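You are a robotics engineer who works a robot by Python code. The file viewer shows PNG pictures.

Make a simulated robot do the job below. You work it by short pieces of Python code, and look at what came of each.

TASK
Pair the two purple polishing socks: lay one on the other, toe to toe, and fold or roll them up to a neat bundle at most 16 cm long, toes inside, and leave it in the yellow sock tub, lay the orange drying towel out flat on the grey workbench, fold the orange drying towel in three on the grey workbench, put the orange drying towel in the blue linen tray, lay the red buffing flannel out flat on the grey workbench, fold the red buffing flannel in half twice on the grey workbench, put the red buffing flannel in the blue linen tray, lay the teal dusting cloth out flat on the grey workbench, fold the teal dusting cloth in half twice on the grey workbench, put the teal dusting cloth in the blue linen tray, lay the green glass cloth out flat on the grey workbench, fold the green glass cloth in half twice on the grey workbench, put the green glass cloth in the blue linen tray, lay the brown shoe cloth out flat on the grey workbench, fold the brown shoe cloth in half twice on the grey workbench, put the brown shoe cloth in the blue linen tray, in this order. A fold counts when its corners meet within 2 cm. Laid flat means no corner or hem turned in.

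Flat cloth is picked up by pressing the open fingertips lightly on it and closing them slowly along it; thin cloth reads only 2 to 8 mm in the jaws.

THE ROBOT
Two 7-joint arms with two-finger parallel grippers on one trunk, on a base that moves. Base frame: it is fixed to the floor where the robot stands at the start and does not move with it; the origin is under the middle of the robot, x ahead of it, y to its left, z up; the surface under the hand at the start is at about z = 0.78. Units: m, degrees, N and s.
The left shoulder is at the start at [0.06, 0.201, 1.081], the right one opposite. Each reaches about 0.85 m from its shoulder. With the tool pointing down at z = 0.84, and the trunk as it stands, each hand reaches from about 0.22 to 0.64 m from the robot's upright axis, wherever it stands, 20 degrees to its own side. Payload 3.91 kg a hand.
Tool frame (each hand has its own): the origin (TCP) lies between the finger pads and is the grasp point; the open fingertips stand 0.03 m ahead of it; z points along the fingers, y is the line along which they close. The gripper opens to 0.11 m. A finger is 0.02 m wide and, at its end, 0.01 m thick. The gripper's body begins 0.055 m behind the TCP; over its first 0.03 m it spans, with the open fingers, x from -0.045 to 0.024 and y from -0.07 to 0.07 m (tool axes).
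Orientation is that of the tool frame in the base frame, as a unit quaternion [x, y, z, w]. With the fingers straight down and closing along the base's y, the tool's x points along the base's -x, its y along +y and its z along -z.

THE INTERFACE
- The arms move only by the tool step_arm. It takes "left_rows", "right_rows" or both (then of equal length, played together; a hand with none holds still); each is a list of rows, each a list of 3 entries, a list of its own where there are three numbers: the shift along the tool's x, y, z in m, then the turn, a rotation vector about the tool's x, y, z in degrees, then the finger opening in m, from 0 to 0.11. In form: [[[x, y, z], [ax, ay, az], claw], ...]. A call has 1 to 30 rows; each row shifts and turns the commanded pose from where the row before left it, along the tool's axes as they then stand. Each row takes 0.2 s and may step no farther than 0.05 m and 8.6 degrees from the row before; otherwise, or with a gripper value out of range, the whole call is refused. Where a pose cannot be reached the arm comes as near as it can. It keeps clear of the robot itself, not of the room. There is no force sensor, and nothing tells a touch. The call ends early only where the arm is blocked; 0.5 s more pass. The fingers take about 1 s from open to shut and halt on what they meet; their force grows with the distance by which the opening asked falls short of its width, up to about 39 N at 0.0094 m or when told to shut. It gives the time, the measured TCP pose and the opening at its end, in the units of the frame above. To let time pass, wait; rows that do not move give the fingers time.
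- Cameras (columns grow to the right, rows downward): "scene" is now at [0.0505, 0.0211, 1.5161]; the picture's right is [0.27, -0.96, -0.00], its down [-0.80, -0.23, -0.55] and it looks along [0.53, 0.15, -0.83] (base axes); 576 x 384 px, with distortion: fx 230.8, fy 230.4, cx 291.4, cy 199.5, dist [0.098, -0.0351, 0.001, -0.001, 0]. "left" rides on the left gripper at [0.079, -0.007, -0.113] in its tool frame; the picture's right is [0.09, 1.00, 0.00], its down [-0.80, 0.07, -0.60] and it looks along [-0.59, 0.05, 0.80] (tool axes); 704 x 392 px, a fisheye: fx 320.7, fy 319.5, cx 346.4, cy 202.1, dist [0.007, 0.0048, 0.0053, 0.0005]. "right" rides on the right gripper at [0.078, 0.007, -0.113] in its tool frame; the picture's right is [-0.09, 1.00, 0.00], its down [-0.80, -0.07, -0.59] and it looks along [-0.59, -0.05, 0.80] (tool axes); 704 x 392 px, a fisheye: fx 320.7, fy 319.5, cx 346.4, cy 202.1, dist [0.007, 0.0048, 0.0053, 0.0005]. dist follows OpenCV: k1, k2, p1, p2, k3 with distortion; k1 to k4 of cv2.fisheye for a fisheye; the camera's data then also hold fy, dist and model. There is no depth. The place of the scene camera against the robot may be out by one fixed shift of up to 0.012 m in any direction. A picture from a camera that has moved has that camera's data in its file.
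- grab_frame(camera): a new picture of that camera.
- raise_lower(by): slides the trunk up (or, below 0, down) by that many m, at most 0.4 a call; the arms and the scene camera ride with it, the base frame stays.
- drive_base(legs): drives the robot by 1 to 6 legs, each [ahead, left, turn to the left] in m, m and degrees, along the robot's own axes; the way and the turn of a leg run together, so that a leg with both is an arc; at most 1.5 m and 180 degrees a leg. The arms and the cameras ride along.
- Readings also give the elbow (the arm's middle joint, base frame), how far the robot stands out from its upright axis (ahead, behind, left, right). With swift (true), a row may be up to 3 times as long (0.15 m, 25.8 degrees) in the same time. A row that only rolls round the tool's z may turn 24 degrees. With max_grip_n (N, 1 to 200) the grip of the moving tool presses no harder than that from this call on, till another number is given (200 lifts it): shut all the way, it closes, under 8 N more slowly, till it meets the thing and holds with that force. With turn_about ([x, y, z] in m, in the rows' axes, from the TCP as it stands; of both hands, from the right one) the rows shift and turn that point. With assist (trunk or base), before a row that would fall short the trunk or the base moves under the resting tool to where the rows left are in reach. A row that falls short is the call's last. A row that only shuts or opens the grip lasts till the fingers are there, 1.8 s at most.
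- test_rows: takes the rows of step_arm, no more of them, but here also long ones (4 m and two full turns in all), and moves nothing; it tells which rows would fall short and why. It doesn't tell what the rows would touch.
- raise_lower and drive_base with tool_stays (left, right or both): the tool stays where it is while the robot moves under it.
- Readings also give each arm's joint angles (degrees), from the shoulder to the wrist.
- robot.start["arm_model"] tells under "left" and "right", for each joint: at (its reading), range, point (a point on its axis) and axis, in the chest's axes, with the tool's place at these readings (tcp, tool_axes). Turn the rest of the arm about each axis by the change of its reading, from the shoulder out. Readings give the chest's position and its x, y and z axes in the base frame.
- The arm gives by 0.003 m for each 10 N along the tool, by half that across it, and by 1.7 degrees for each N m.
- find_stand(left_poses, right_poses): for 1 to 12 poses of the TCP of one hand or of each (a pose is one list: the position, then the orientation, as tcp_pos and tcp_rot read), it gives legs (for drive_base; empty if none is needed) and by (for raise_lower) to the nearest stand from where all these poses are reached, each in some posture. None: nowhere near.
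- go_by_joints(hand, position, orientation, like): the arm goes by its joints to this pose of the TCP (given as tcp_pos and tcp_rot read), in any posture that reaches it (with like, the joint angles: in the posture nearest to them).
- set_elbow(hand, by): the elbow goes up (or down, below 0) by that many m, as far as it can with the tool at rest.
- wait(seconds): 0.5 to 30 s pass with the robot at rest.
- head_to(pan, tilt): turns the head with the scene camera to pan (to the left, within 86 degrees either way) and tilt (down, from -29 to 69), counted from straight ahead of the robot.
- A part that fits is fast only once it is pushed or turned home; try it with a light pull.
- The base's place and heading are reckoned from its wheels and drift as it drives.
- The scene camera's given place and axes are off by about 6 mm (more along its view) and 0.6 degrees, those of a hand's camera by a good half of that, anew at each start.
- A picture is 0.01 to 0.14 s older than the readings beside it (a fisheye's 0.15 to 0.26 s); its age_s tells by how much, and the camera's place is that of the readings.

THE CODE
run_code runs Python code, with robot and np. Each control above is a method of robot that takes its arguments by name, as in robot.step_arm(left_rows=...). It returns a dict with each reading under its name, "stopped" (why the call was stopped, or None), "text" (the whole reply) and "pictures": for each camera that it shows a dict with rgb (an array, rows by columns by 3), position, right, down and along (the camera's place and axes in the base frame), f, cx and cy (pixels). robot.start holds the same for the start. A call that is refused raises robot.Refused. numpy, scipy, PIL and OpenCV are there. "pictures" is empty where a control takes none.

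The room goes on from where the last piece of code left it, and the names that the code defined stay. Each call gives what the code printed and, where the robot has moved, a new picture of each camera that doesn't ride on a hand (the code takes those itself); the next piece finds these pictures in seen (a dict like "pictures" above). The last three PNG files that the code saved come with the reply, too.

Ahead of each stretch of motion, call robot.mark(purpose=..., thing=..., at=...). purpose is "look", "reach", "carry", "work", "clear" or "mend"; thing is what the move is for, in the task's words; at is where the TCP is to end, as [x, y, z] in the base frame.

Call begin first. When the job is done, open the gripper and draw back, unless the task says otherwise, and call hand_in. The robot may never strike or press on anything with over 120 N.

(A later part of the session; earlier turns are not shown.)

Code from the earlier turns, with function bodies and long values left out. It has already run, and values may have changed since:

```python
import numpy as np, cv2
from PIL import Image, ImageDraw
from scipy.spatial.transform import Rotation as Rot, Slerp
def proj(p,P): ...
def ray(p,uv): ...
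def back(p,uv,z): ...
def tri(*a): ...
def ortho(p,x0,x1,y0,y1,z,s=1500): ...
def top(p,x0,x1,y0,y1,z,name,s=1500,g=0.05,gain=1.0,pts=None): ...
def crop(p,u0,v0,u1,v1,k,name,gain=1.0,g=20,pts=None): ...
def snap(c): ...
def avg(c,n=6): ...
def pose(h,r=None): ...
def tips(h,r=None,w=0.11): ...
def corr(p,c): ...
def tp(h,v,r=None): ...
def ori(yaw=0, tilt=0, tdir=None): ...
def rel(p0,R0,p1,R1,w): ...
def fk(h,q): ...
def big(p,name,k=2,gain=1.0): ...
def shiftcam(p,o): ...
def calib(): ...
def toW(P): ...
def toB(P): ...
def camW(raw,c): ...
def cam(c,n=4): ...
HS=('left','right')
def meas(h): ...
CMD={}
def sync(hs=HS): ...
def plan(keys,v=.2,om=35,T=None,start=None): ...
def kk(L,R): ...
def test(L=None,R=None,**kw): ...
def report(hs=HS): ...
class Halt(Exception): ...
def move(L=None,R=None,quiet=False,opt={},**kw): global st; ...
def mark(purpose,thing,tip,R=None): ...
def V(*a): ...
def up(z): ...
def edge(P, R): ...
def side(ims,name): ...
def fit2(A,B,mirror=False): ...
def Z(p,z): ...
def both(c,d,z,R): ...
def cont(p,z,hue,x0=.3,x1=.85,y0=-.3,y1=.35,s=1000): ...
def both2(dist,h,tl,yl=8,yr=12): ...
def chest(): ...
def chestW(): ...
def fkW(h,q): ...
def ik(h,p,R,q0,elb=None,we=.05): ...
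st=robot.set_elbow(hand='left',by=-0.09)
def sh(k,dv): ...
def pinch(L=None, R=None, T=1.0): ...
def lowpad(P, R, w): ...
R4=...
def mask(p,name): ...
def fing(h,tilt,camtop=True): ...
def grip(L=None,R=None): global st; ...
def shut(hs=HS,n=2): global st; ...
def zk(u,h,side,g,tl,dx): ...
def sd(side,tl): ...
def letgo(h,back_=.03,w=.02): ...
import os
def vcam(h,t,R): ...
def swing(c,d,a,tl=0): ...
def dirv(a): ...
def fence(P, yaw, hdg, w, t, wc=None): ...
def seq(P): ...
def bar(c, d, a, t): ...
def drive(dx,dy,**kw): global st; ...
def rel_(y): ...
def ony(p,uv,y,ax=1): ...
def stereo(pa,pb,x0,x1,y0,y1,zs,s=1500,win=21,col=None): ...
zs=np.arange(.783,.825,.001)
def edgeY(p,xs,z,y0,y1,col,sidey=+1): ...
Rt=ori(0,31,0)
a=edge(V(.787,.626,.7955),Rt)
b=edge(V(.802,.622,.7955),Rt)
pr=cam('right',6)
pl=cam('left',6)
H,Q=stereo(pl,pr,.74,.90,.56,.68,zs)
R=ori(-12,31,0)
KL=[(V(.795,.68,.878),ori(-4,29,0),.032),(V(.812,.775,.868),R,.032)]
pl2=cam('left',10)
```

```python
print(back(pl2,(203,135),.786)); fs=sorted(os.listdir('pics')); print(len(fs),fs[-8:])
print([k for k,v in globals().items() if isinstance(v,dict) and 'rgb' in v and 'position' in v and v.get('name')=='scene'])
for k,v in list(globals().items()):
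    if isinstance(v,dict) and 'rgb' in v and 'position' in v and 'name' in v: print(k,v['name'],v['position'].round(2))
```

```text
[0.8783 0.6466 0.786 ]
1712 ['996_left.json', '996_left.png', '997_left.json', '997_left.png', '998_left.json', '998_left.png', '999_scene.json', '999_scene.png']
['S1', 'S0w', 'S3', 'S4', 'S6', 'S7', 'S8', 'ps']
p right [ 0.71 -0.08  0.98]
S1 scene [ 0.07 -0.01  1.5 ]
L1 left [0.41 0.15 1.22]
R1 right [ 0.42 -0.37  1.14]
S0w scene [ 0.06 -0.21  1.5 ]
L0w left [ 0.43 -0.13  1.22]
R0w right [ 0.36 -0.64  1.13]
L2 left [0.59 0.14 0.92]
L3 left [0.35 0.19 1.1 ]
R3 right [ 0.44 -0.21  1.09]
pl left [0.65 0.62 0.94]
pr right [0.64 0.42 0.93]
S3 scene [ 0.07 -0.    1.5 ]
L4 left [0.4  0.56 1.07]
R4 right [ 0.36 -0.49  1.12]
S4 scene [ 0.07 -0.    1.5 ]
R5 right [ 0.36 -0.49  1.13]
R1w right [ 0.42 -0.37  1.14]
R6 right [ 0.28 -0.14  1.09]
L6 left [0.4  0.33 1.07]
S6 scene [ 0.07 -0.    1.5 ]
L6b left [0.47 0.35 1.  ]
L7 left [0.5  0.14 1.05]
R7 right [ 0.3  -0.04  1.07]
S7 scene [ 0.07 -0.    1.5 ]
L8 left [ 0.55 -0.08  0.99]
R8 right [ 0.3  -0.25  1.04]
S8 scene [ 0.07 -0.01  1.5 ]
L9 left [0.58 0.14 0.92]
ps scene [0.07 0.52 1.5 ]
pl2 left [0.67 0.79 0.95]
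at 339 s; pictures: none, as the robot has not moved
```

```python
import json,glob
print(open('pics/999_scene.json').read()[:600]); 
def num(f): return int(os.path.basename(f).split('_')[0])
sc=sorted(glob.glob('pics/*_scene.json'),key=num); print(len(sc),sc[-1])
# how much red is visible in each frame
out=[]
for f in sc[-140:]:
    im=np.array(Image.open(f[:-4]+'png').convert('RGB')); q=dict(rgb=im); out.append((num(f),int(mask(q,'red')[120:250,380:].sum()),int(mask(q,'teal')[120:250,380:].sum())))
print(out)
```

```text
{"position": [-0.0515, 0.7454, 1.5168], "right": [0.1381, -0.9904, -0.0003], "down": [-0.8278, -0.1153, -0.5491], "along": [0.5438, 0.076, -0.8358], "f": 230.8, "cx": 291.4, "cy": 199.5, "fy": 230.4, "dist": [0.098, -0.0351, 0.001, -0.001, 0], "model": "radial", "age_s": 0.024}
291 pics/1012_scene.json
[(542, 1336, 1336), (549, 66, 552), (550, 66, 553), (551, 66, 552), (553, 66, 551), (563, 1924, 282), (564, 1918, 285), (565, 1915, 292), (566, 1916, 290), (567, 1917, 289), (578, 1891, 1339), (589, 1889, 1338), (600, 648, 321), (601, 648, 317), (602, 649, 315), (603, 647, 320), (604, 646, 320), (615, 393, 1265), (616, 394, 1256), (617, 394, 1260), (618, 395, 1264), (619, 394, 1259), (630, 1315, 1181), (631, 1314, 1180), (632, 1312, 1180), (633, 1317, 1179), (634, 1313, 1179), (645, 1876, 120), (646, 1880, 121), (647, 1879, 128), (648, 1876, 121), (649, 1877, 123), (656, 1865, 113), (657, 1867, 114), (658, 1866, 117), (659, 1869, 112), (660, 1866, 116), (672, 1870, 119), (673, 1872, 114), (674, 1874, 112), (675, 1876, 114), (676, 1875, 116), (683, 1876, 118), (684, 1874, 116), (685, 1876, 118), (686, 1876, 118), (691, 1872, 121), (698, 1869, 133), (699, 1872, 134), (700, 1873, 131), (701, 1871, 127), (702, 1873, 129), (703, 1871, 136), (704, 1873, 128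), (705, 1868, 132), (706, 1869, 133), (707, 1870, 125), (708, 1873, 129), (709, 1869, 131), (710, 1873, 131), (723, 1872, 131), (732, 1894, 1352), (733, 1893, 1350), (734, 1895, 1355), (735, 1893, 1352), (736, 1893, 1352), (747, 612, 223), (748, 611, 220), (749, 612, 229), (750, 612, 224), (751, 612, 221), (759, 136, 91), (760, 136, 90), (761, 137, 92), (762, 136, 91), (767, 138, 90), (777, 610, 138), (780, 613, 136), (787, 169, 788), (788, 169, 785), (789, 170, 781), (790, 169, 784), (791, 170, 779), (792, 171, 774), (797, 169, 782), (804, 1436, 947), (805, 1432, 948), (806, 1434, 958), (807, 1434, 948), (808, 1434, 952), (819, 1043, 579), (820, 1041, 573), (821, 1042, 579), (822, 1041, 578), (823, 1038, 579), (832, 1074, 592), (840, 1056, 564), (851, 1050, 432), (852, 1050, 434), (853, 1051, 429), (854, 1049, 432), (855, 1050, 431), (865, 1841, 1214), (874, 280, 0), (883, 1588, 1346), (884, 1588, 1342), (885, 1579, 1339), (886, 1581, 1343), (887, 1586, 1342), (895, 0, 1), (896, 0, 4), (897, 0, 2), (898, 0, 1), (899, 0, 2), (908, 0, 389), (909, 0, 397), (910, 0, 393), (911, 0, 394), (912, 0, 389), (922, 0, 407), (923, 0, 407), (924, 0, 406), (925, 0, 406), (926, 0, 411), (939, 0, 380), (940, 0, 383), (941, 0, 384), (942, 0, 378), (943, 0, 383), (944, 0, 382), (945, 0, 379), (958, 0, 365), (959, 0, 369), (960, 0, 372), (961, 0, 366), (962, 0, 375), (963, 0, 368), (964, 0, 370), (999, 0, 392), (1012, 0, 395)]
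at 339 s; pictures: none, as the robot has not moved
```

```python
def old(ns,c):
    P=[]
    for n in ns:
        j=json.load(open(f'pics/{n}_{c}.json')); j={k:(np.array(v) if k in('position','right','down','along') else v) for k,v in j.items()}
        j['rgb']=np.array(Image.open(f'pics/{n}_{c}.png').convert('RGB')); P.append(j)
    p=dict(P[-1]); p['rgb']=np.mean([q['rgb'].astype(float) for q in P],0).round().astype(np.uint8); return camW(p,c)
SB=old(range(732,737),'scene'); top(SB,.35,.86,-.88,-.42,.79,'a.png',s=2000,gain=1.5)
top(R4,.35,.66,-.72,-.42,.79,'b.png',s=3000,gain=1.3)
```

```text
at 339 s; pictures: a.png, b.png
```

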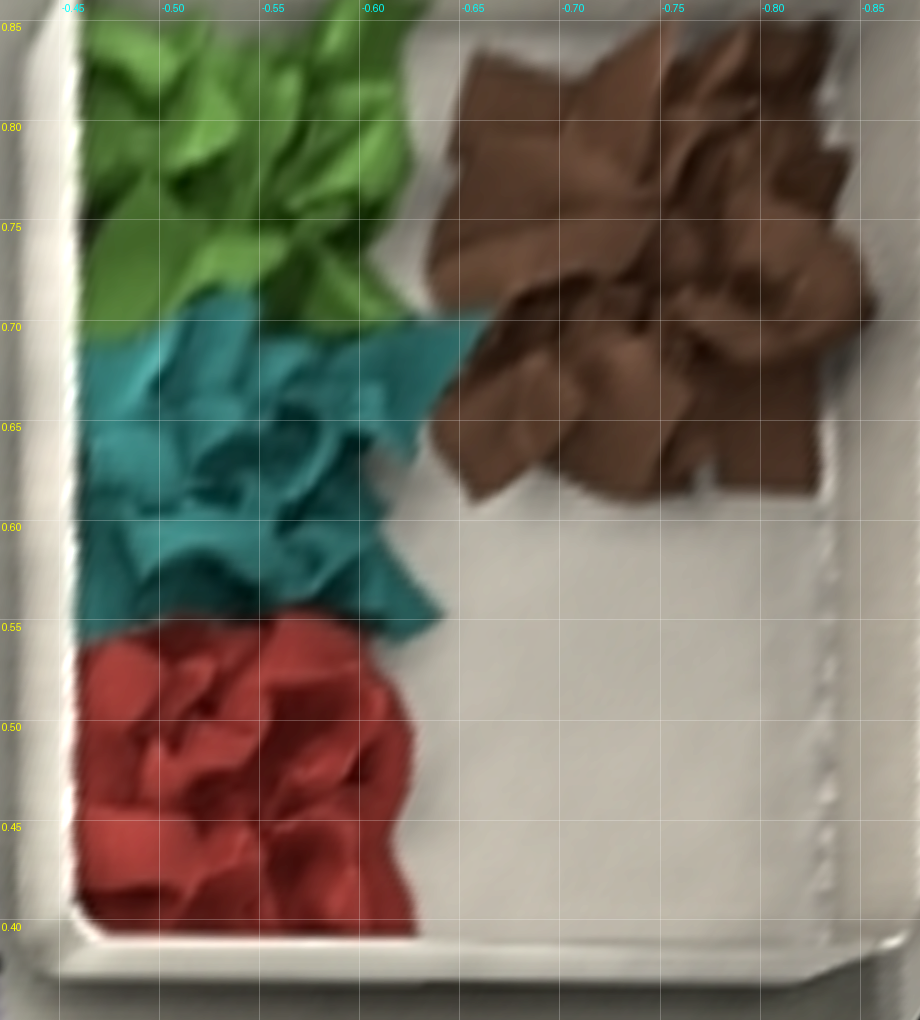

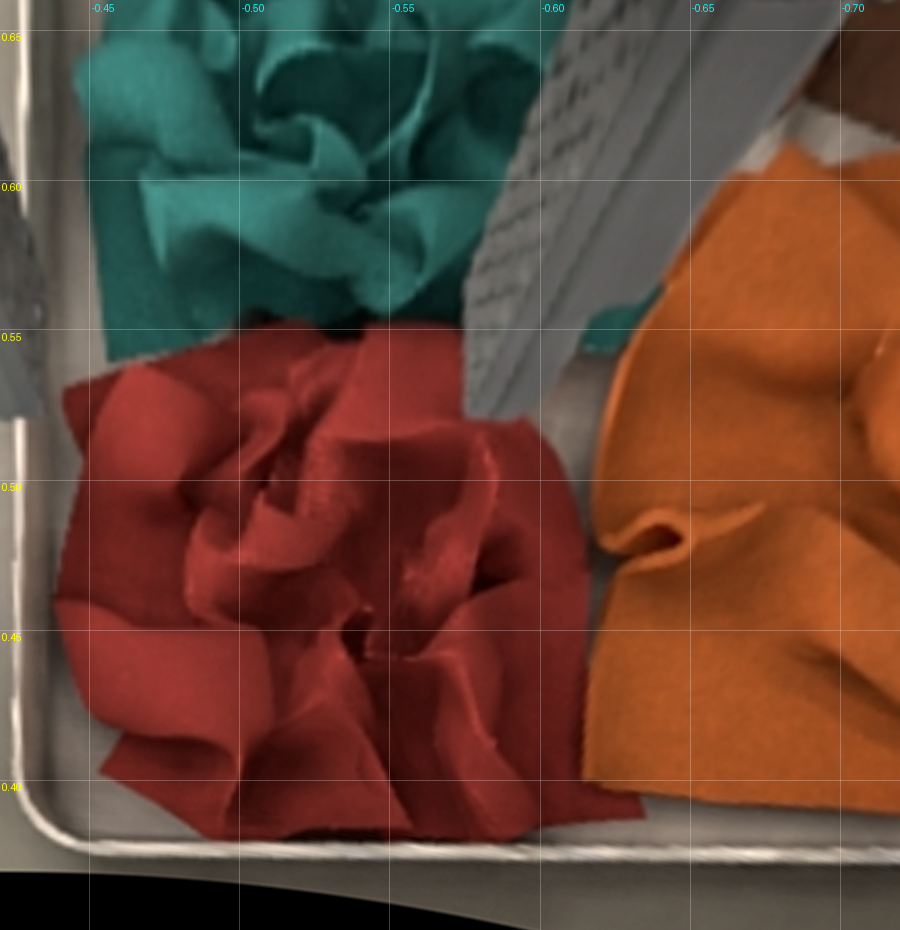

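```python
def base():
    x,y,h=st['robot x, y, heading']; b=toW([x,y,0]); return b[0],b[1],h-8.2
def drive_to(yb,xb=0.0,**kw):
    global st
    x,y,h=base(); dv=Rot.from_euler('z',-h,degrees=True).apply([xb-x,yb-y,0]); old_={k:meas(k) for k in HS}
    st=robot.drive_base(legs=[[float(dv[0]),float(dv[1]),0.0]],**kw); print('stopped',st['stopped'],'t',st['time_s'],'base',np.round(base(),4))
    for k in HS:
        p,R=meas(k); c=CMD[k]; dR=R*old_[k][1].inv(); CMD[k]=(p+dR.apply(c[0]-old_[k][0]),dR*c[1],c[2])
    report()
print(base()); oy=base()[1]-.07
KR=[(V(.75,.40,.89),ori(3,24,0),.032),(V(.58,.17,.91),ori(15,12,-10),.03),(V(.405,-.612+oy,.885),ori(28,0),.03)]
KL=[(V(.78,.76,.905),ori(-3,31,-3),.032),(V(.66,.68,.95),ori(40,40,-45),.04),(V(.55,.17+oy,.96),fing(-90,70),.045)]
mark('clear','orange drying towel',KR[-1][0],KR[-1][1])
if test(KL,KR,om=40,v=.22):
    move(KL,KR,om=40,v=.22)
    mark('reach','red buffing flannel',V(.405,-.612,.885),KR[-1][1]); drive_to(.07)
pr=cam('right',6); ps=cam('scene'); big(pr,'a.png',gain=1.2); top(pr,.35,.50,-.68,-.53,.785,'b.png',s=6000,g=.01,gain=1.4); big(ps,'c.png')
```

```text
(np.float64(0.001717150685422071), np.float64(0.5265382905293057), -0.5999999999999996)
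test 22 every row is in reach
t 344.4 rows 22
left tip [0.5513 0.6267 0.9595] err mm [ 1.3  0.2 -0.5] deg 0.3 w 0.0451 q [2.5, 53.6, -20.3, 79.1, 64.1, 82.7, 43.7] elb [0.34 0.81 1.27]
right tip [ 0.403  -0.1557  0.8831] err mm [-2.  -0.3 -1.9] deg 0.3 w 0.0303 q [71.2, 53.7, 50.6, 49.0, -54.7, 78.6, -62.2] elb [0.15 0.02 1.18]
stopped None t 347.5 base [ 0.005   0.0808 -0.1   ]
left tip [0.5541 0.1834 0.9597] err mm [ 1.3  0.2 -0.5] deg 0.3 w 0.0451 q [2.5, 53.6, -20.3, 79.1, 64.1, 82.7, 43.7] elb [0.34 0.36 1.27]
right tip [ 0.4124 -0.6     0.8827] err mm [-2.  -0.3 -1.9] deg 0.3 w 0.0303 q [71.2, 53.6, 50.6, 49.0, -54.6, 78.6, -62.2] elb [ 0.15 -0.43  1.18]
at 347 s; pictures: scene, a.png, b.png, c.png
```

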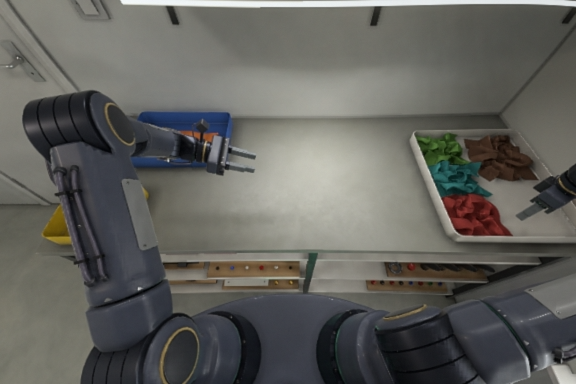

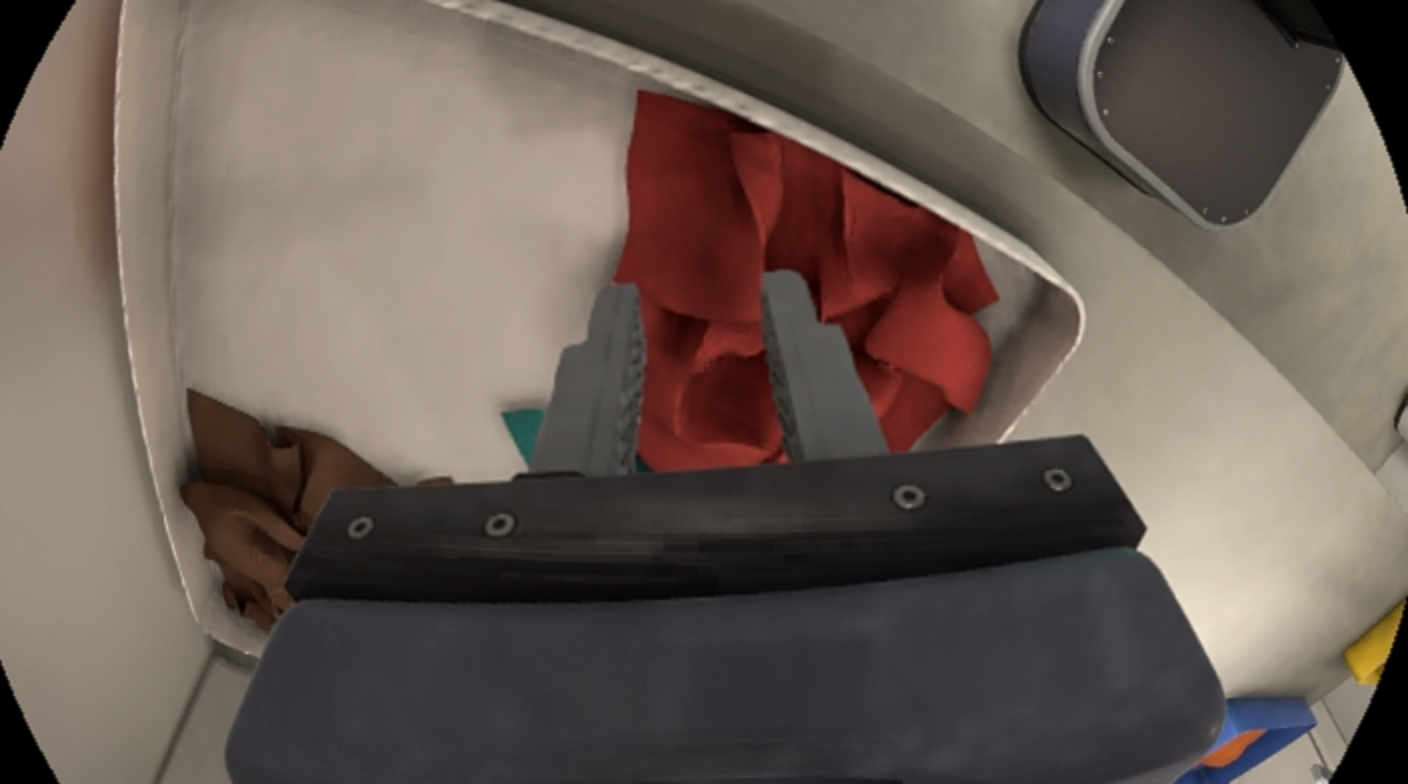

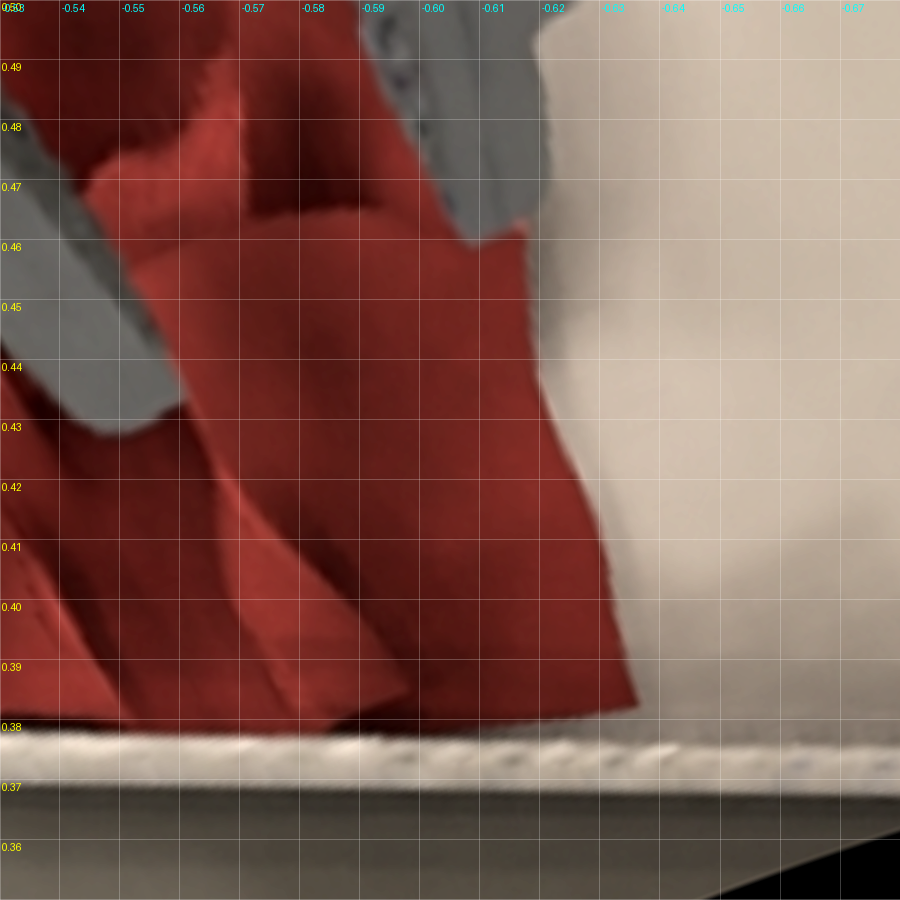

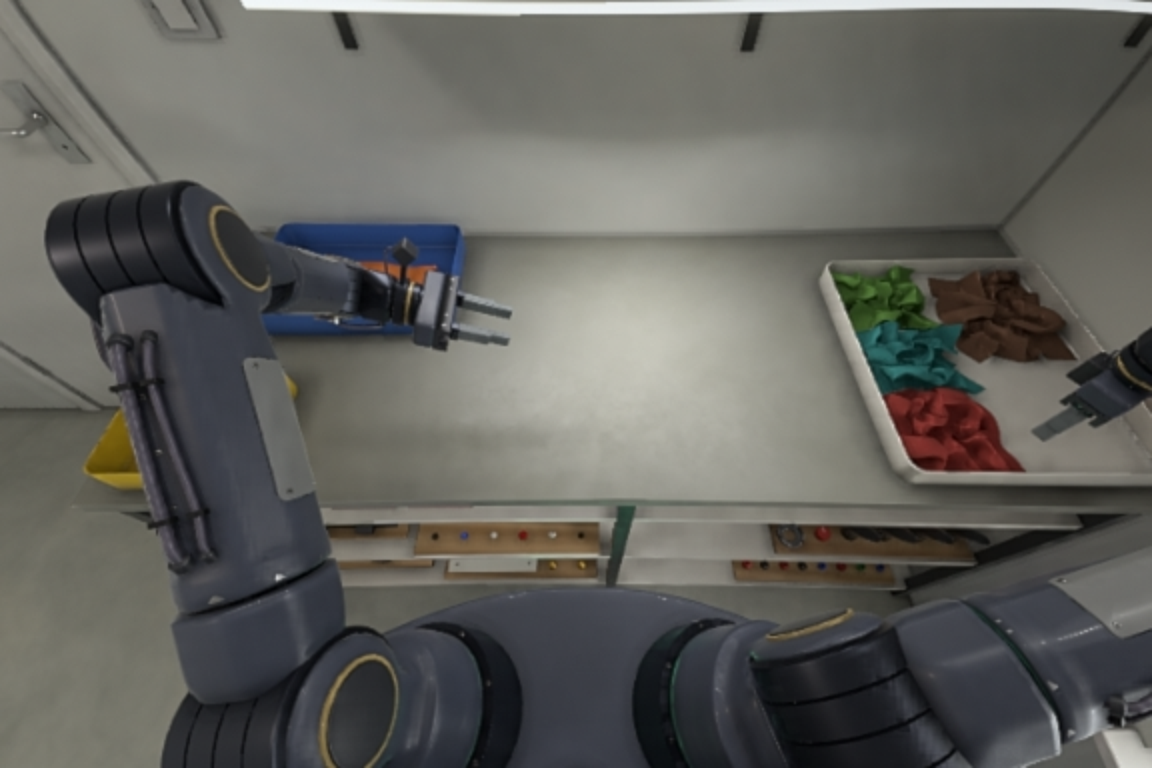

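```python
R=ori(15,0); g=V(.4095,-.6118,.7815); w=.027
mark('reach','red buffing flannel',g,R)
K=[(Z(g,.825),R,w),(g,R,w)]
if test(None,K):
    move(None,K,v=[.12,.06]); shut(['right'],3)
pr=cam('right',3); big(pr,'a.png',gain=1.3)
```

```text
test 5 every row is in reach
t 349.3 rows 8
right tip [ 0.4075 -0.6107  0.7845] err mm [-2.   1.1  3. ] deg 0.4 w 0.0274 q [70.3, 63.1, 44.6, 45.1, -55.0, 69.8, -51.2] elb [ 0.17 -0.44  1.13]
t 350.9
right tip [ 0.4087 -0.6114  0.7857] err mm [-0.8  0.4  4.2] deg 0.4 w 0.0017 q [70.2, 63.1, 44.5, 44.9, -54.9, 69.8, -51.1] elb [ 0.17 -0.44  1.13]
at 351 s; pictures: scene, a.png
```

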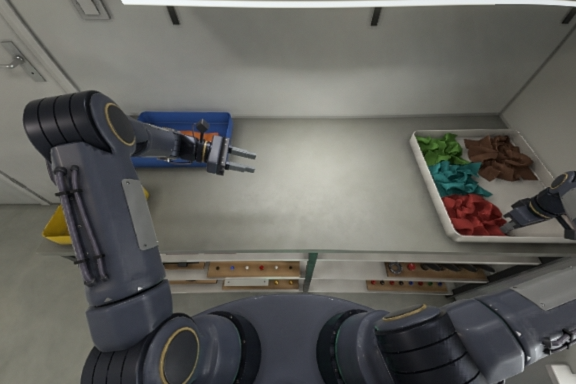

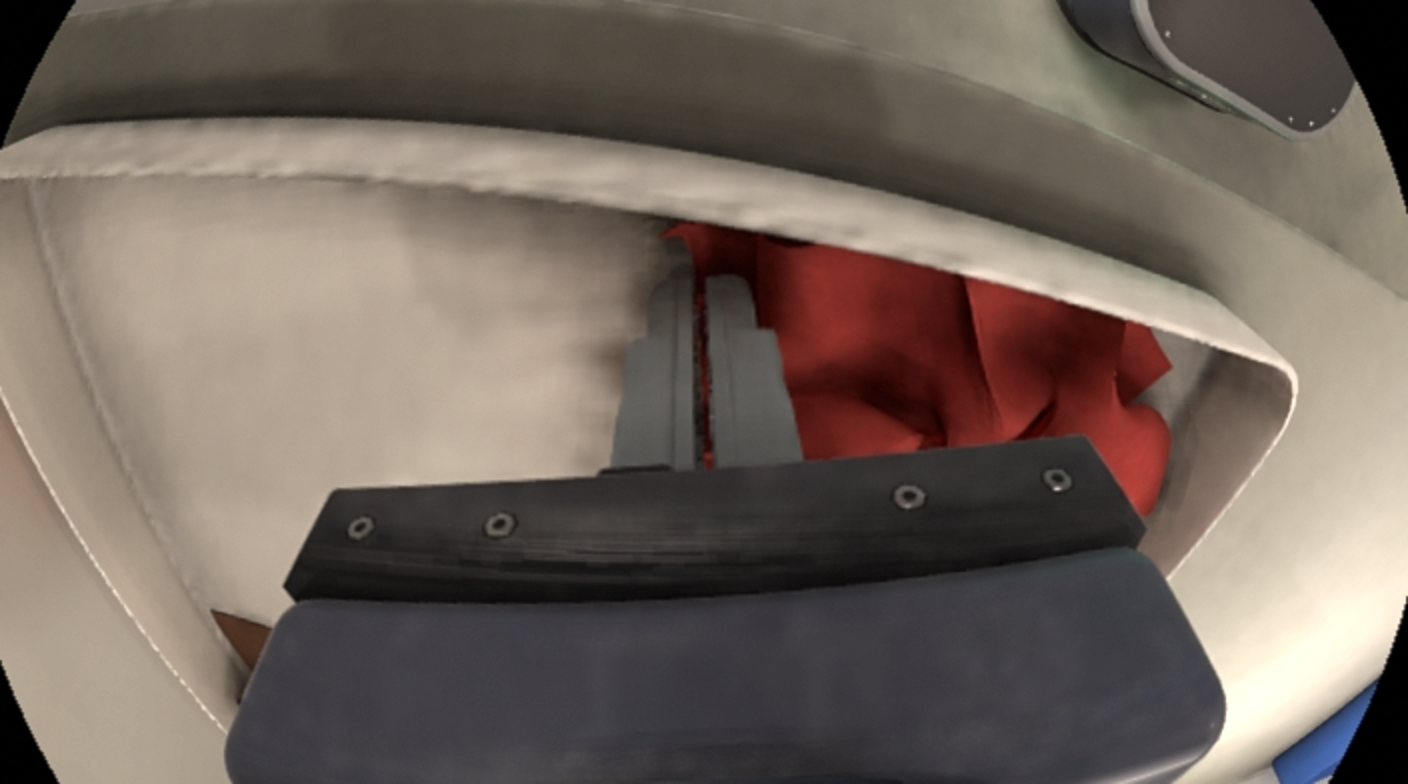

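```python
KR=[(V(.43,-.59,.88),ori(17,8)),(V(.46,-.54,1.06),ori(22,28)),(V(.49,-.40,1.17),ori(27,42)),(V(.53,-.06,1.165),ori(30,48))]
mark('carry','red buffing flannel',KR[-1][0],KR[-1][1])
if test(None,KR): move(None,KR,v=[.15,.25,.25,.2])
pl=cam('left',1); pr=cam('right',1); ps=cam('scene',1); big(pl,'a.png',gain=1.2); big(pr,'b.png',gain=1.2); big(ps,'c.png',gain=1.2)
```

```text
test 22 every row is in reach
t 356.2 rows 24
right tip [ 0.5264 -0.0614  1.1675] err mm [-3.6 -1.4  2.5] deg 0.5 w 0.0016 q [56.5, 7.6, 72.6, 105.8, -17.8, 31.4, -12.1] elb [ 0.09 -0.27  1.38]
at 357 s; pictures: scene, a.png, b.png, c.png
```

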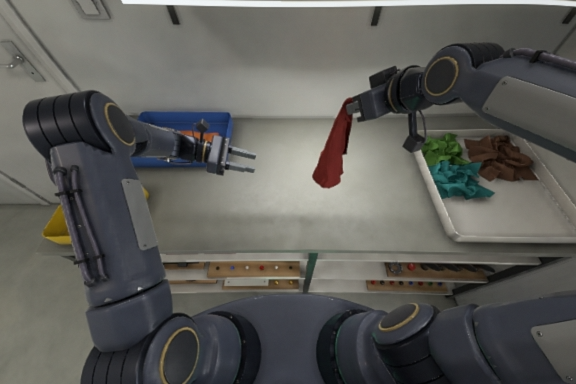

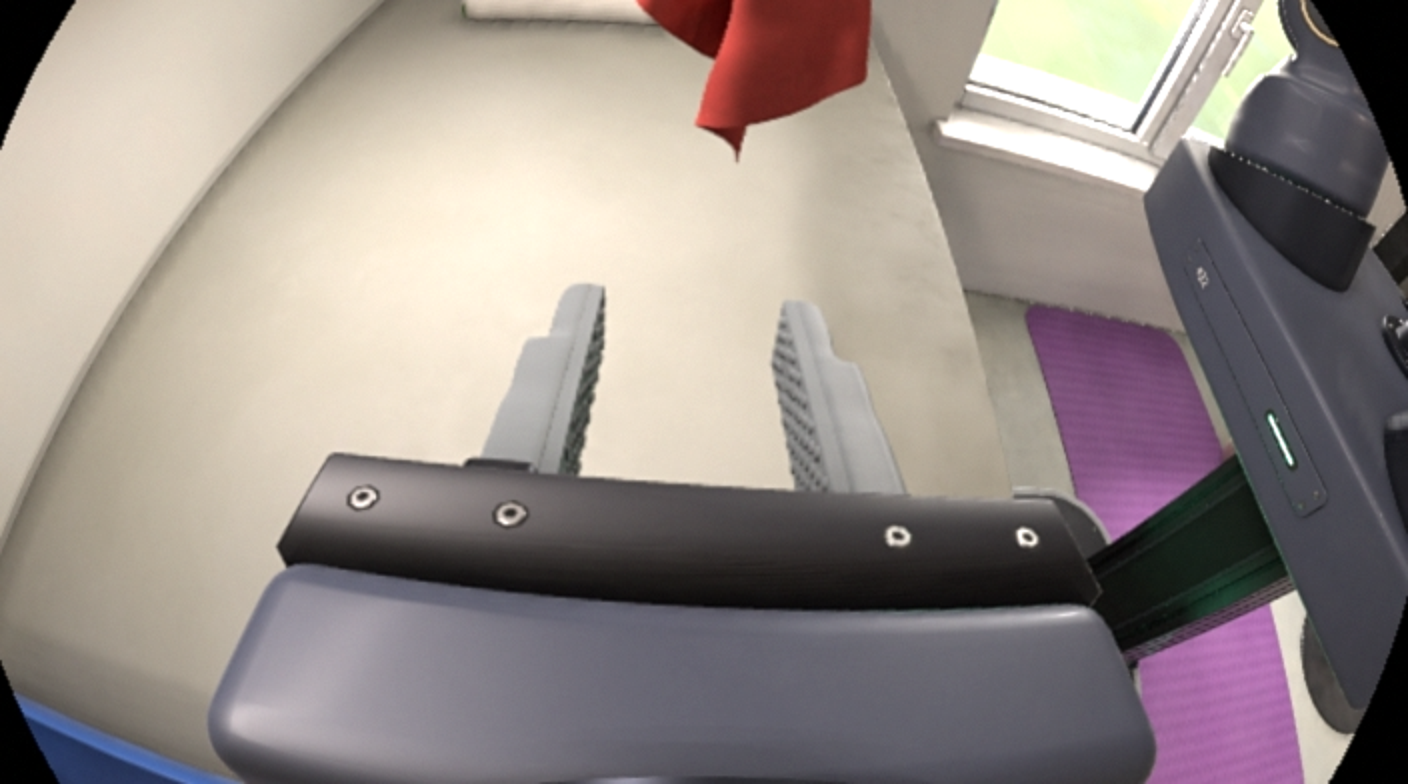

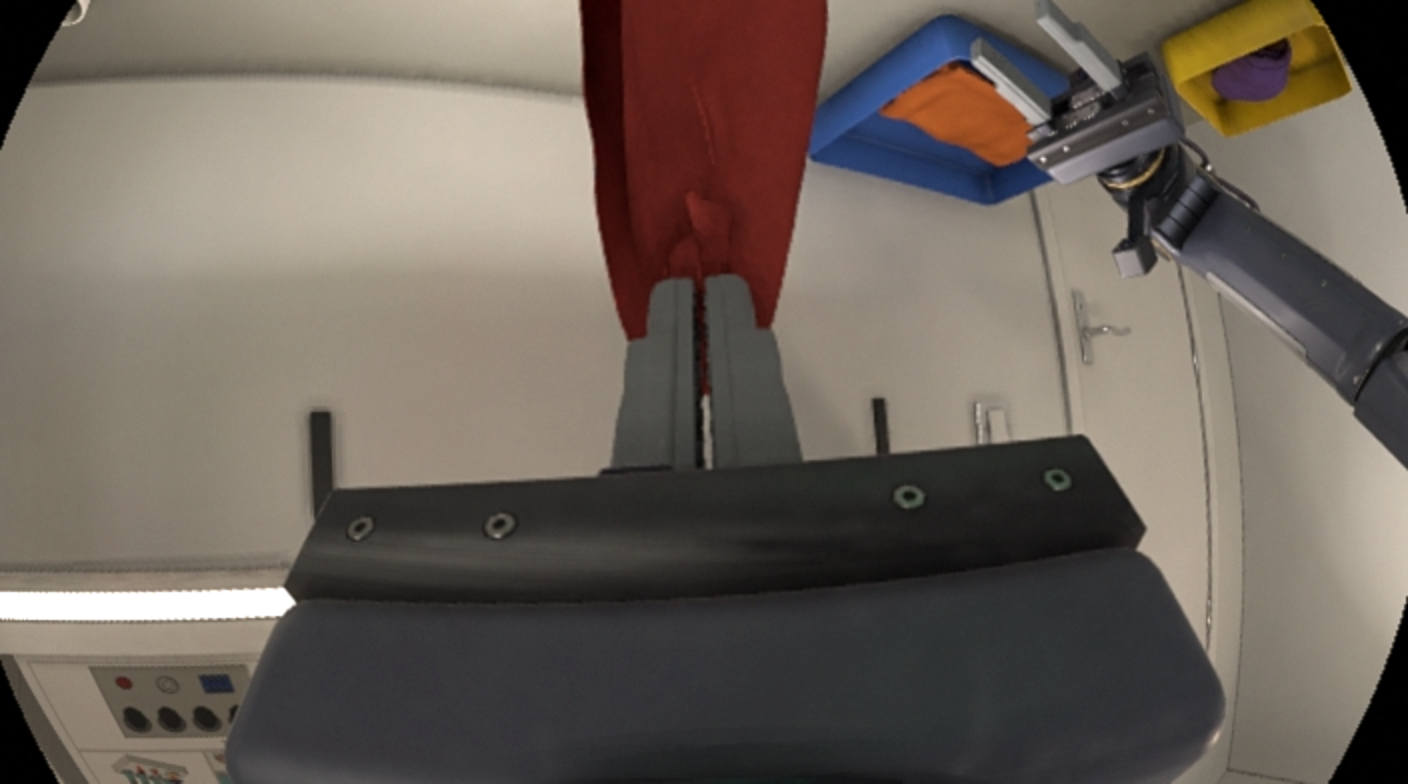

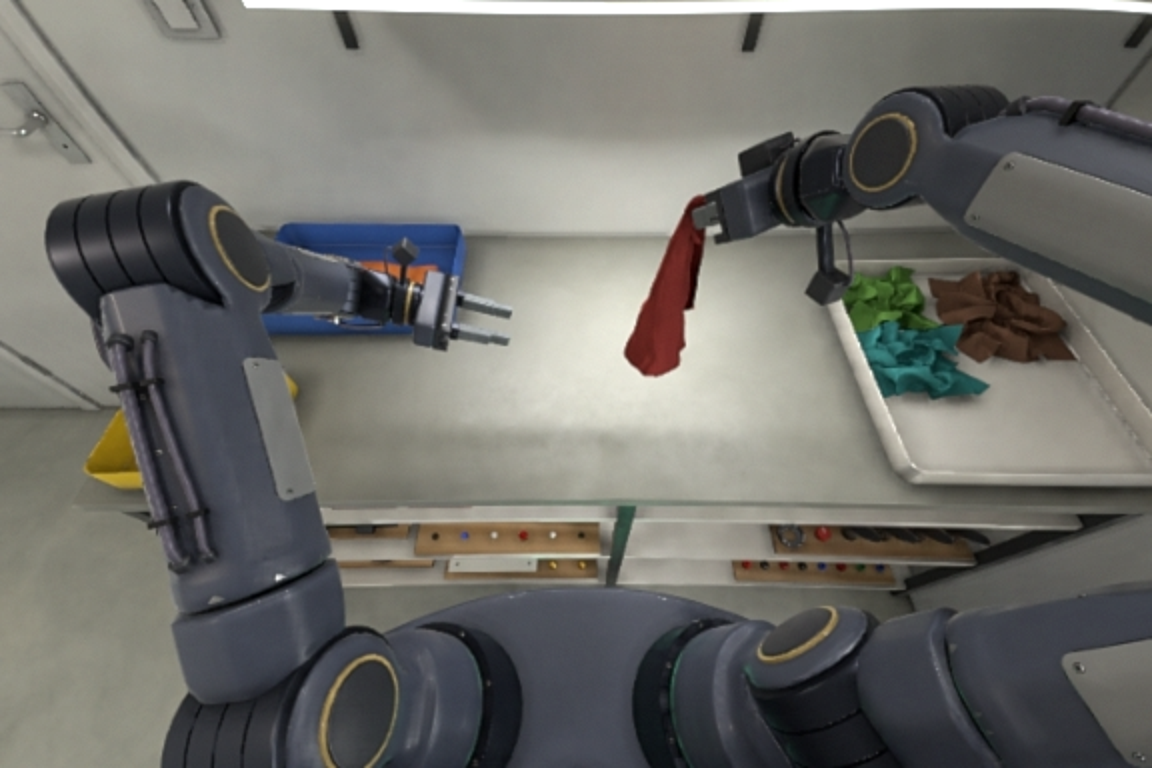

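```python
import time
fr=[]
for i in range(6):
    q=cam('left',1); m=mask(q,'red'); ys,xs=np.nonzero(m[:120,280:460]); fr.append((round(xs.mean()+280,1),ys.max()))
print(fr)
pl=cam('left',3); ps=cam('scene',5); pr=cam('right',2)
crop(ps,300,90,370,200,9,'a.png',g=10,gain=1.7); crop(pl,300,0,450,100,7,'b.png',g=10,gain=1.3)
```

```text
[(np.float64(386.3), np.int64(69)), (np.float64(386.3), np.int64(69)), (np.float64(386.3), np.int64(69)), (np.float64(386.3), np.int64(69)), (np.float64(386.3), np.int64(69)), (np.float64(386.3), np.int64(70))]
at 359 s; pictures: a.png, b.png
```

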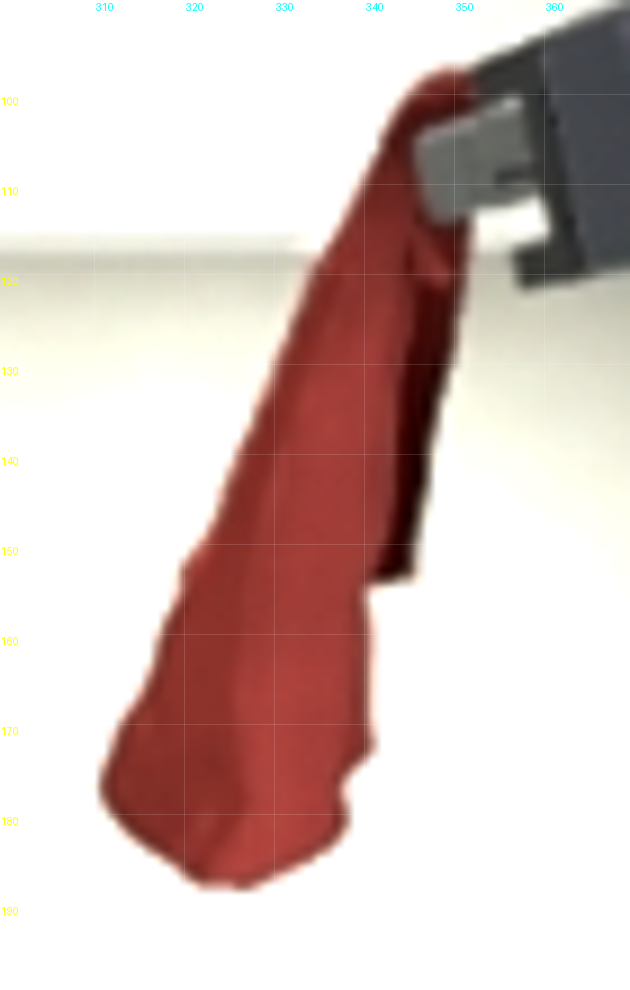

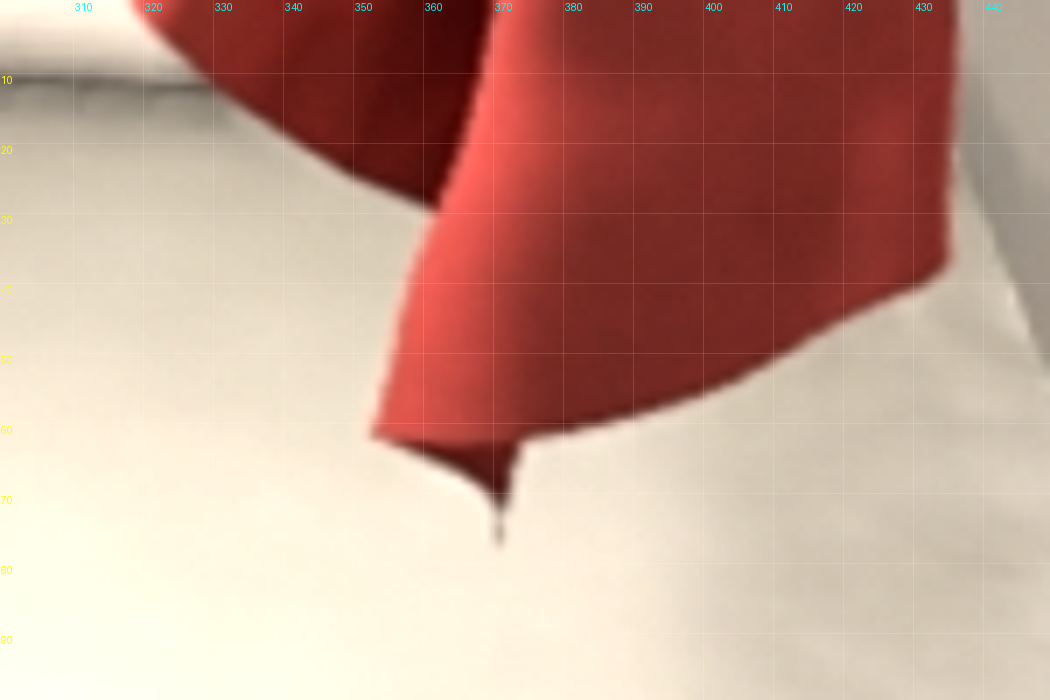

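```python
G=meas('right')[0]; print(G)
def onsphere(p,uv,c,r):
    d_=ray(p,uv)[0]; o=p['position']-c; b=o@d_; t=-b+np.sqrt(max(b*b-o@o+r*r,0)); return p['position']+t*d_
for r in(.21,.23,.25): print(r,onsphere(ps,(341,172),G,r).round(3),onsphere(ps,(345.5,153),G,r).round(3),onsphere(ps,(338,181),G,r).round(3))
for y in(-.03,-.05,-.07): print(y,ony(pl,(371,76),y).round(3))
print(tri((pl,(434.5,37)),(ps,(325,188))),tri((pl,(352.5,62)),(ps,(311,176))))
```

```text
[ 0.5264 -0.0614  1.1675]
0.21 [ 0.517 -0.077  0.958] [ 0.584 -0.097  0.969] [ 0.48  -0.063  0.963]
0.23 [ 0.533 -0.083  0.939] [ 0.6   -0.103  0.953] [ 0.497 -0.069  0.94 ]
0.25 [ 0.549 -0.088  0.92 ] [ 0.615 -0.108  0.938] [ 0.514 -0.075  0.918]
-0.03 [ 0.524 -0.03   0.873]
-0.05 [ 0.522 -0.05   0.859]
-0.07 [ 0.52  -0.07   0.846]
(array([ 0.4667, -0.0258,  0.9418]), [0.003, 0.003]) (array([0.5468, 0.0061, 0.9086]), [0.0036, 0.0036])
at 359 s; pictures: none, as the robot has not moved
```

```python
KR=[(V(.53,-.06,1.15),ori(75,32,55)),(V(.53,-.06,1.135),ori(125,28,80)),(V(.53,-.06,1.13),ori(170,28,85))]
KL=[(V(.52,.18,.93),fing(-85,76),.045),(V(.49,.165,.905),fing(-80,82),.045),(V(.475,.15,.90),fing(-78,85),.045)]
mark('reach','red buffing flannel',KL[-1][0],KL[-1][1])
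if test(KL,KR,om=40): move(KL,KR,om=40)
time.sleep(1.5)
pl=cam('left',2); ps=cam('scene',3); big(pl,'a.png',gain=1.2); big(ps,'b.png',gain=1.2); crop(ps,290,90,380,210,8,'c.png',g=10,gain=1.6)
```

```text
test 20 every row is in reach
t 363.7 rows 20
left tip [0.4758 0.1503 0.8995] err mm [ 0.8  0.3 -0.5] deg 0.4 w 0.0451 q [12.8, 58.8, -11.6, 103.2, 80.4, 77.6, 13.1] elb [0.35 0.4  1.23]
right tip [ 0.528  -0.0611  1.1312] err mm [-2.  -1.1  1.2] deg 0.5 w 0.0016 q [36.7, 49.6, 86.5, 73.5, -45.4, 90.7, -131.3] elb [ 0.27 -0.34  1.23]
at 365 s; pictures: scene, a.png, b.png, c.png
```

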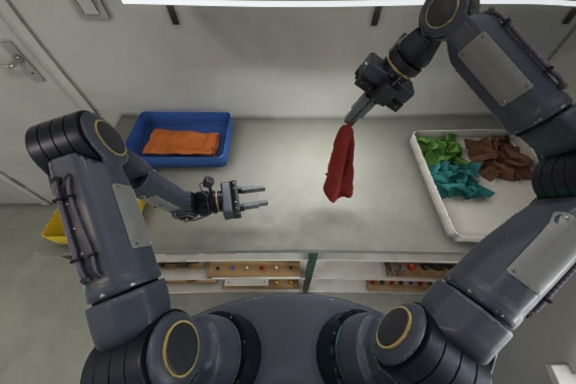

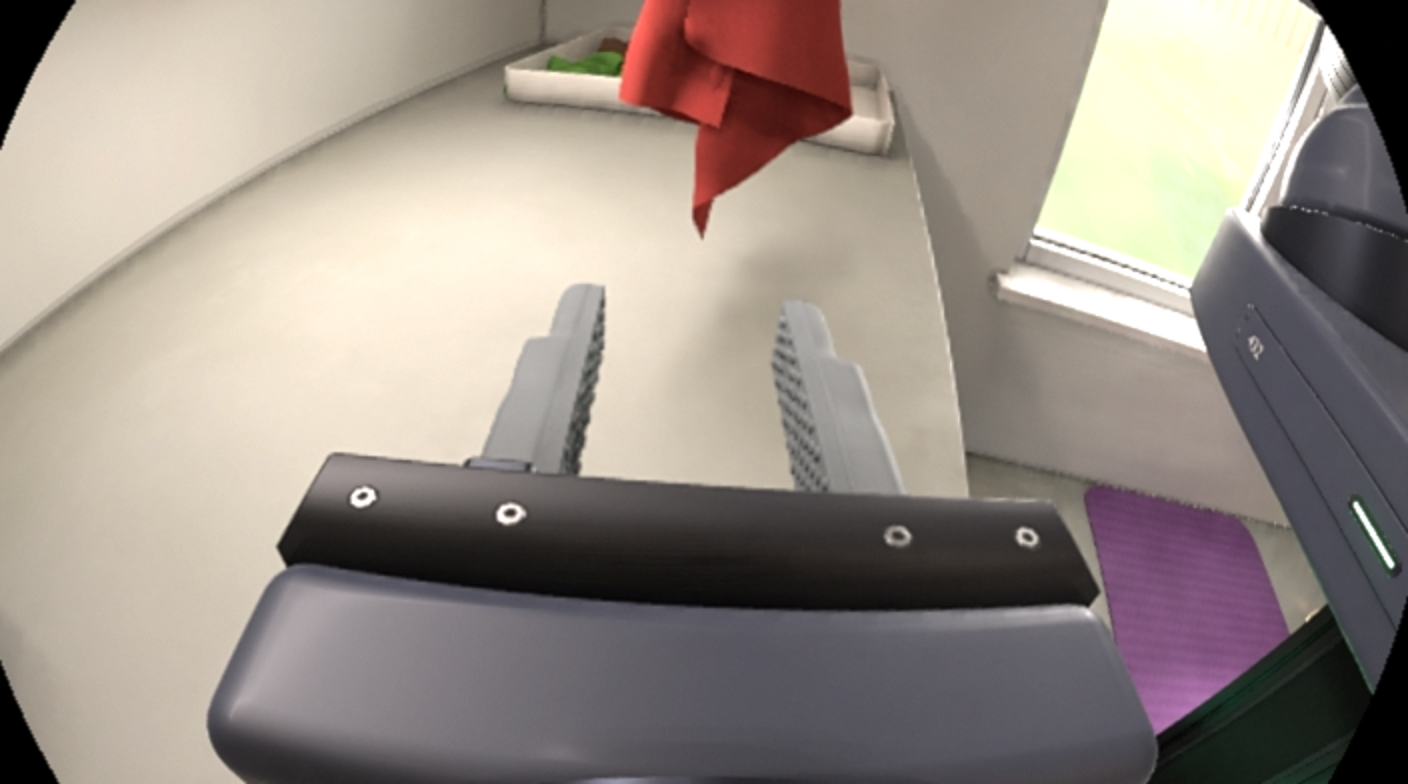

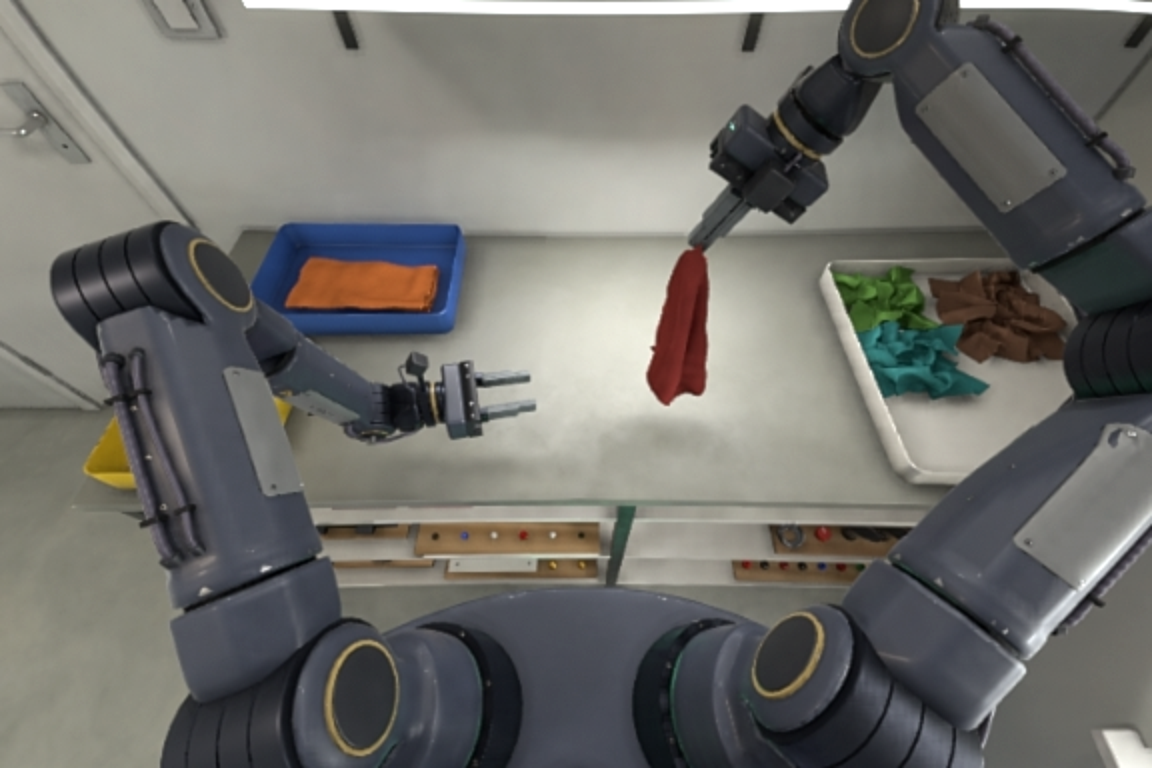

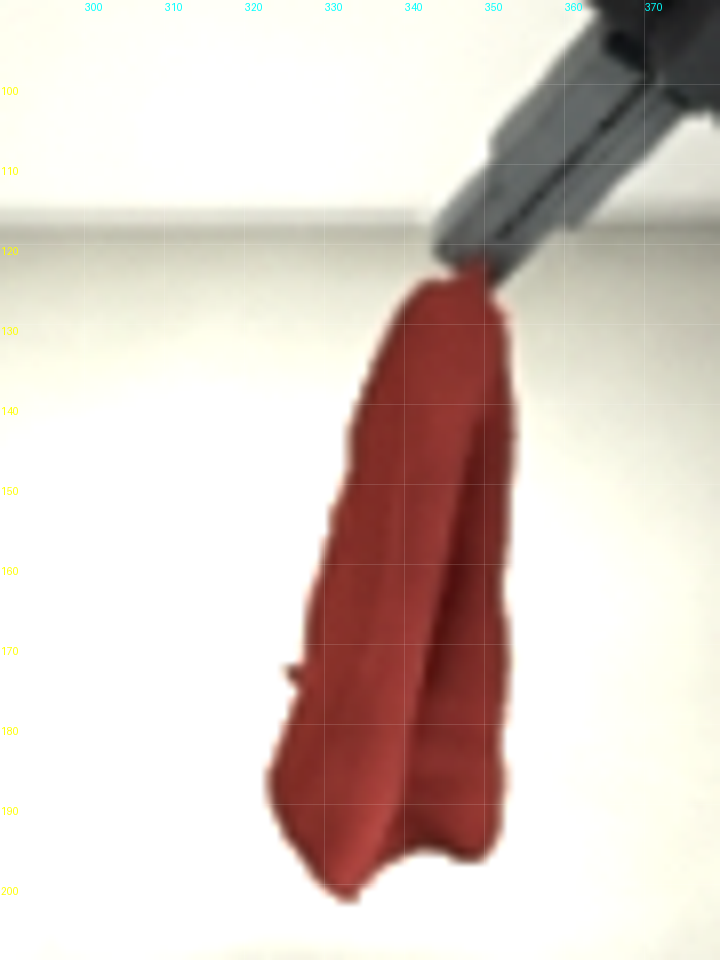

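```python
pl=cam('left',4); ps=cam('scene',4)
crop(pl,300,0,440,125,7,'a.png',g=10,gain=1.4)
G=meas('right')[0]
for nm,a,b in(('tip4',(346,27),(325,172.5)),('tip2',(361,63),(325,172.5)),('lobe',(426,57),(333,202.5)),('low',(351,119),(349,197)),('mid',(385,42),(323,187))):
    X,e=tri((pl,a),(ps,b)); print(nm,X.round(4),e,np.linalg.norm(X-G).round(3))
```

```text
tip4 [ 0.525  -0.0328  0.9384] [0.0057, 0.0057] 0.195
tip2 [ 0.5197 -0.0328  0.9154] [0.0245, 0.0245] 0.218
lobe [ 0.437  -0.052   0.9135] [0.0, 0.0] 0.236
low [ 0.5293 -0.1376  0.7859] [0.0099, 0.0099] 0.354
mid [ 0.4812 -0.0239  0.9284] [0.002, 0.002] 0.211
at 365 s; pictures: a.png
```

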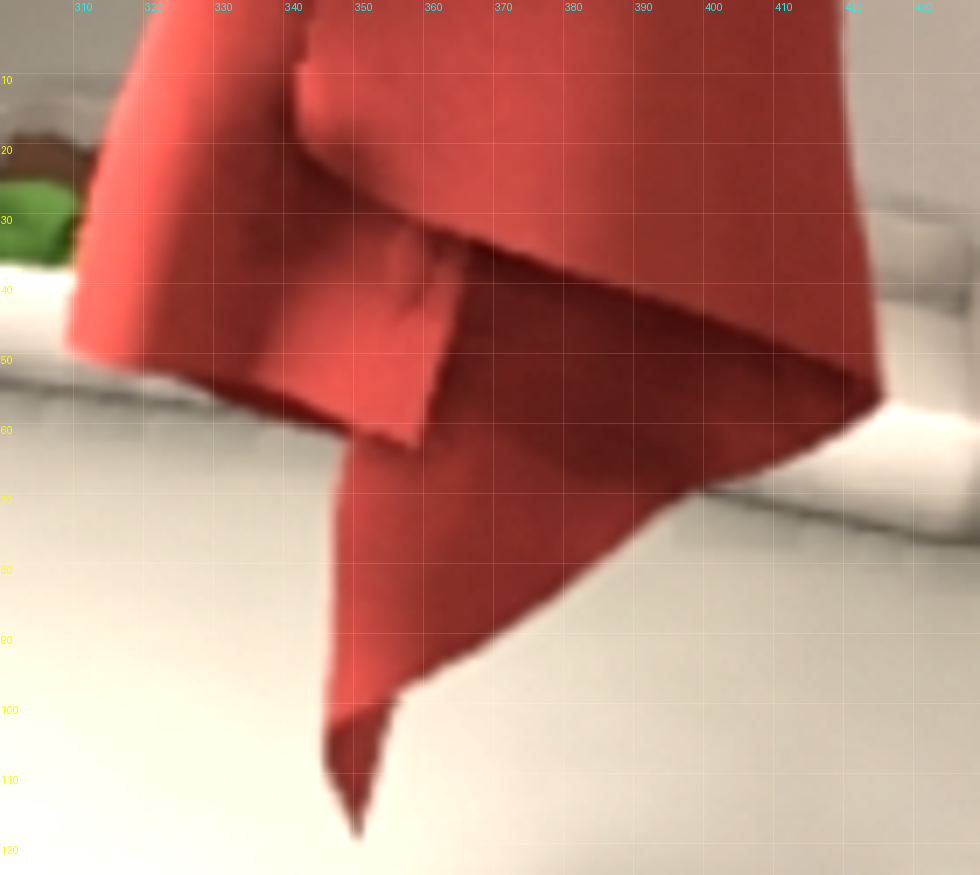

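```python
X,e=tri((pl,(342,20.5)),(ps,(325,172.5))); print(X,e)
for yaw,tl,td in((245,25,90),(245,35,60),(255,40,60),(235,20,90)):
    print(yaw,tl,td); test(None,[(V(.52,-.06,1.13),ori((170+yaw)/2,(28+tl)/2,(85+td)/2)),(V(.50,-.05,1.13),ori(yaw,tl,td))])
for h in(-100,-110,-120): print(h); test([(V(.53,.10,.93),fing(-90,82)),(V(.49,-.04,.945),fing(h,80))])
```

```text
[ 0.5266 -0.0324  0.9423] [0.0019, 0.0019]
245 25 90
test 12 right hand would fall short: row 10, 11, 12 (row 10: joint 6, 7 at its end (1 is at the shoulder); short by 0.003 m and 7.0 degrees; another posture of the arm reaches the last pose; with assist the robot looks for a place from which the rows are in reach)
245 35 60
test 13 right hand would fall short: row 11, 12, 13 (row 11: joint 6, 7 at its end (1 is at the shoulder); short by 0.004 m and 6.0 degrees; another posture of the arm reaches the last pose; with assist the robot looks for a place from which the rows are in reach)
255 40 60
test 15 right hand would fall short: row 11, 12, 13, 14, 15 (row 11: joint 6, 7 at its end (1 is at the shoulder); short by 0.004 m and 8.0 degrees; another posture of the arm reaches the last pose; with assist the robot looks for a place from which the rows are in reach)
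235 20 90
test 11 right hand would fall short: row 10, 11 (row 10: joint 6, 7 at its end (1 is at the shoulder); short by 0.002 m and 4.0 degrees; another posture of the arm reaches the last pose; with assist the robot looks for a place from which the rows are in reach)
-100
test 7 every row is in reach
-110
test 7 every row is in reach
-120
test 8 every row is in reach
at 365 s; pictures: scene
```

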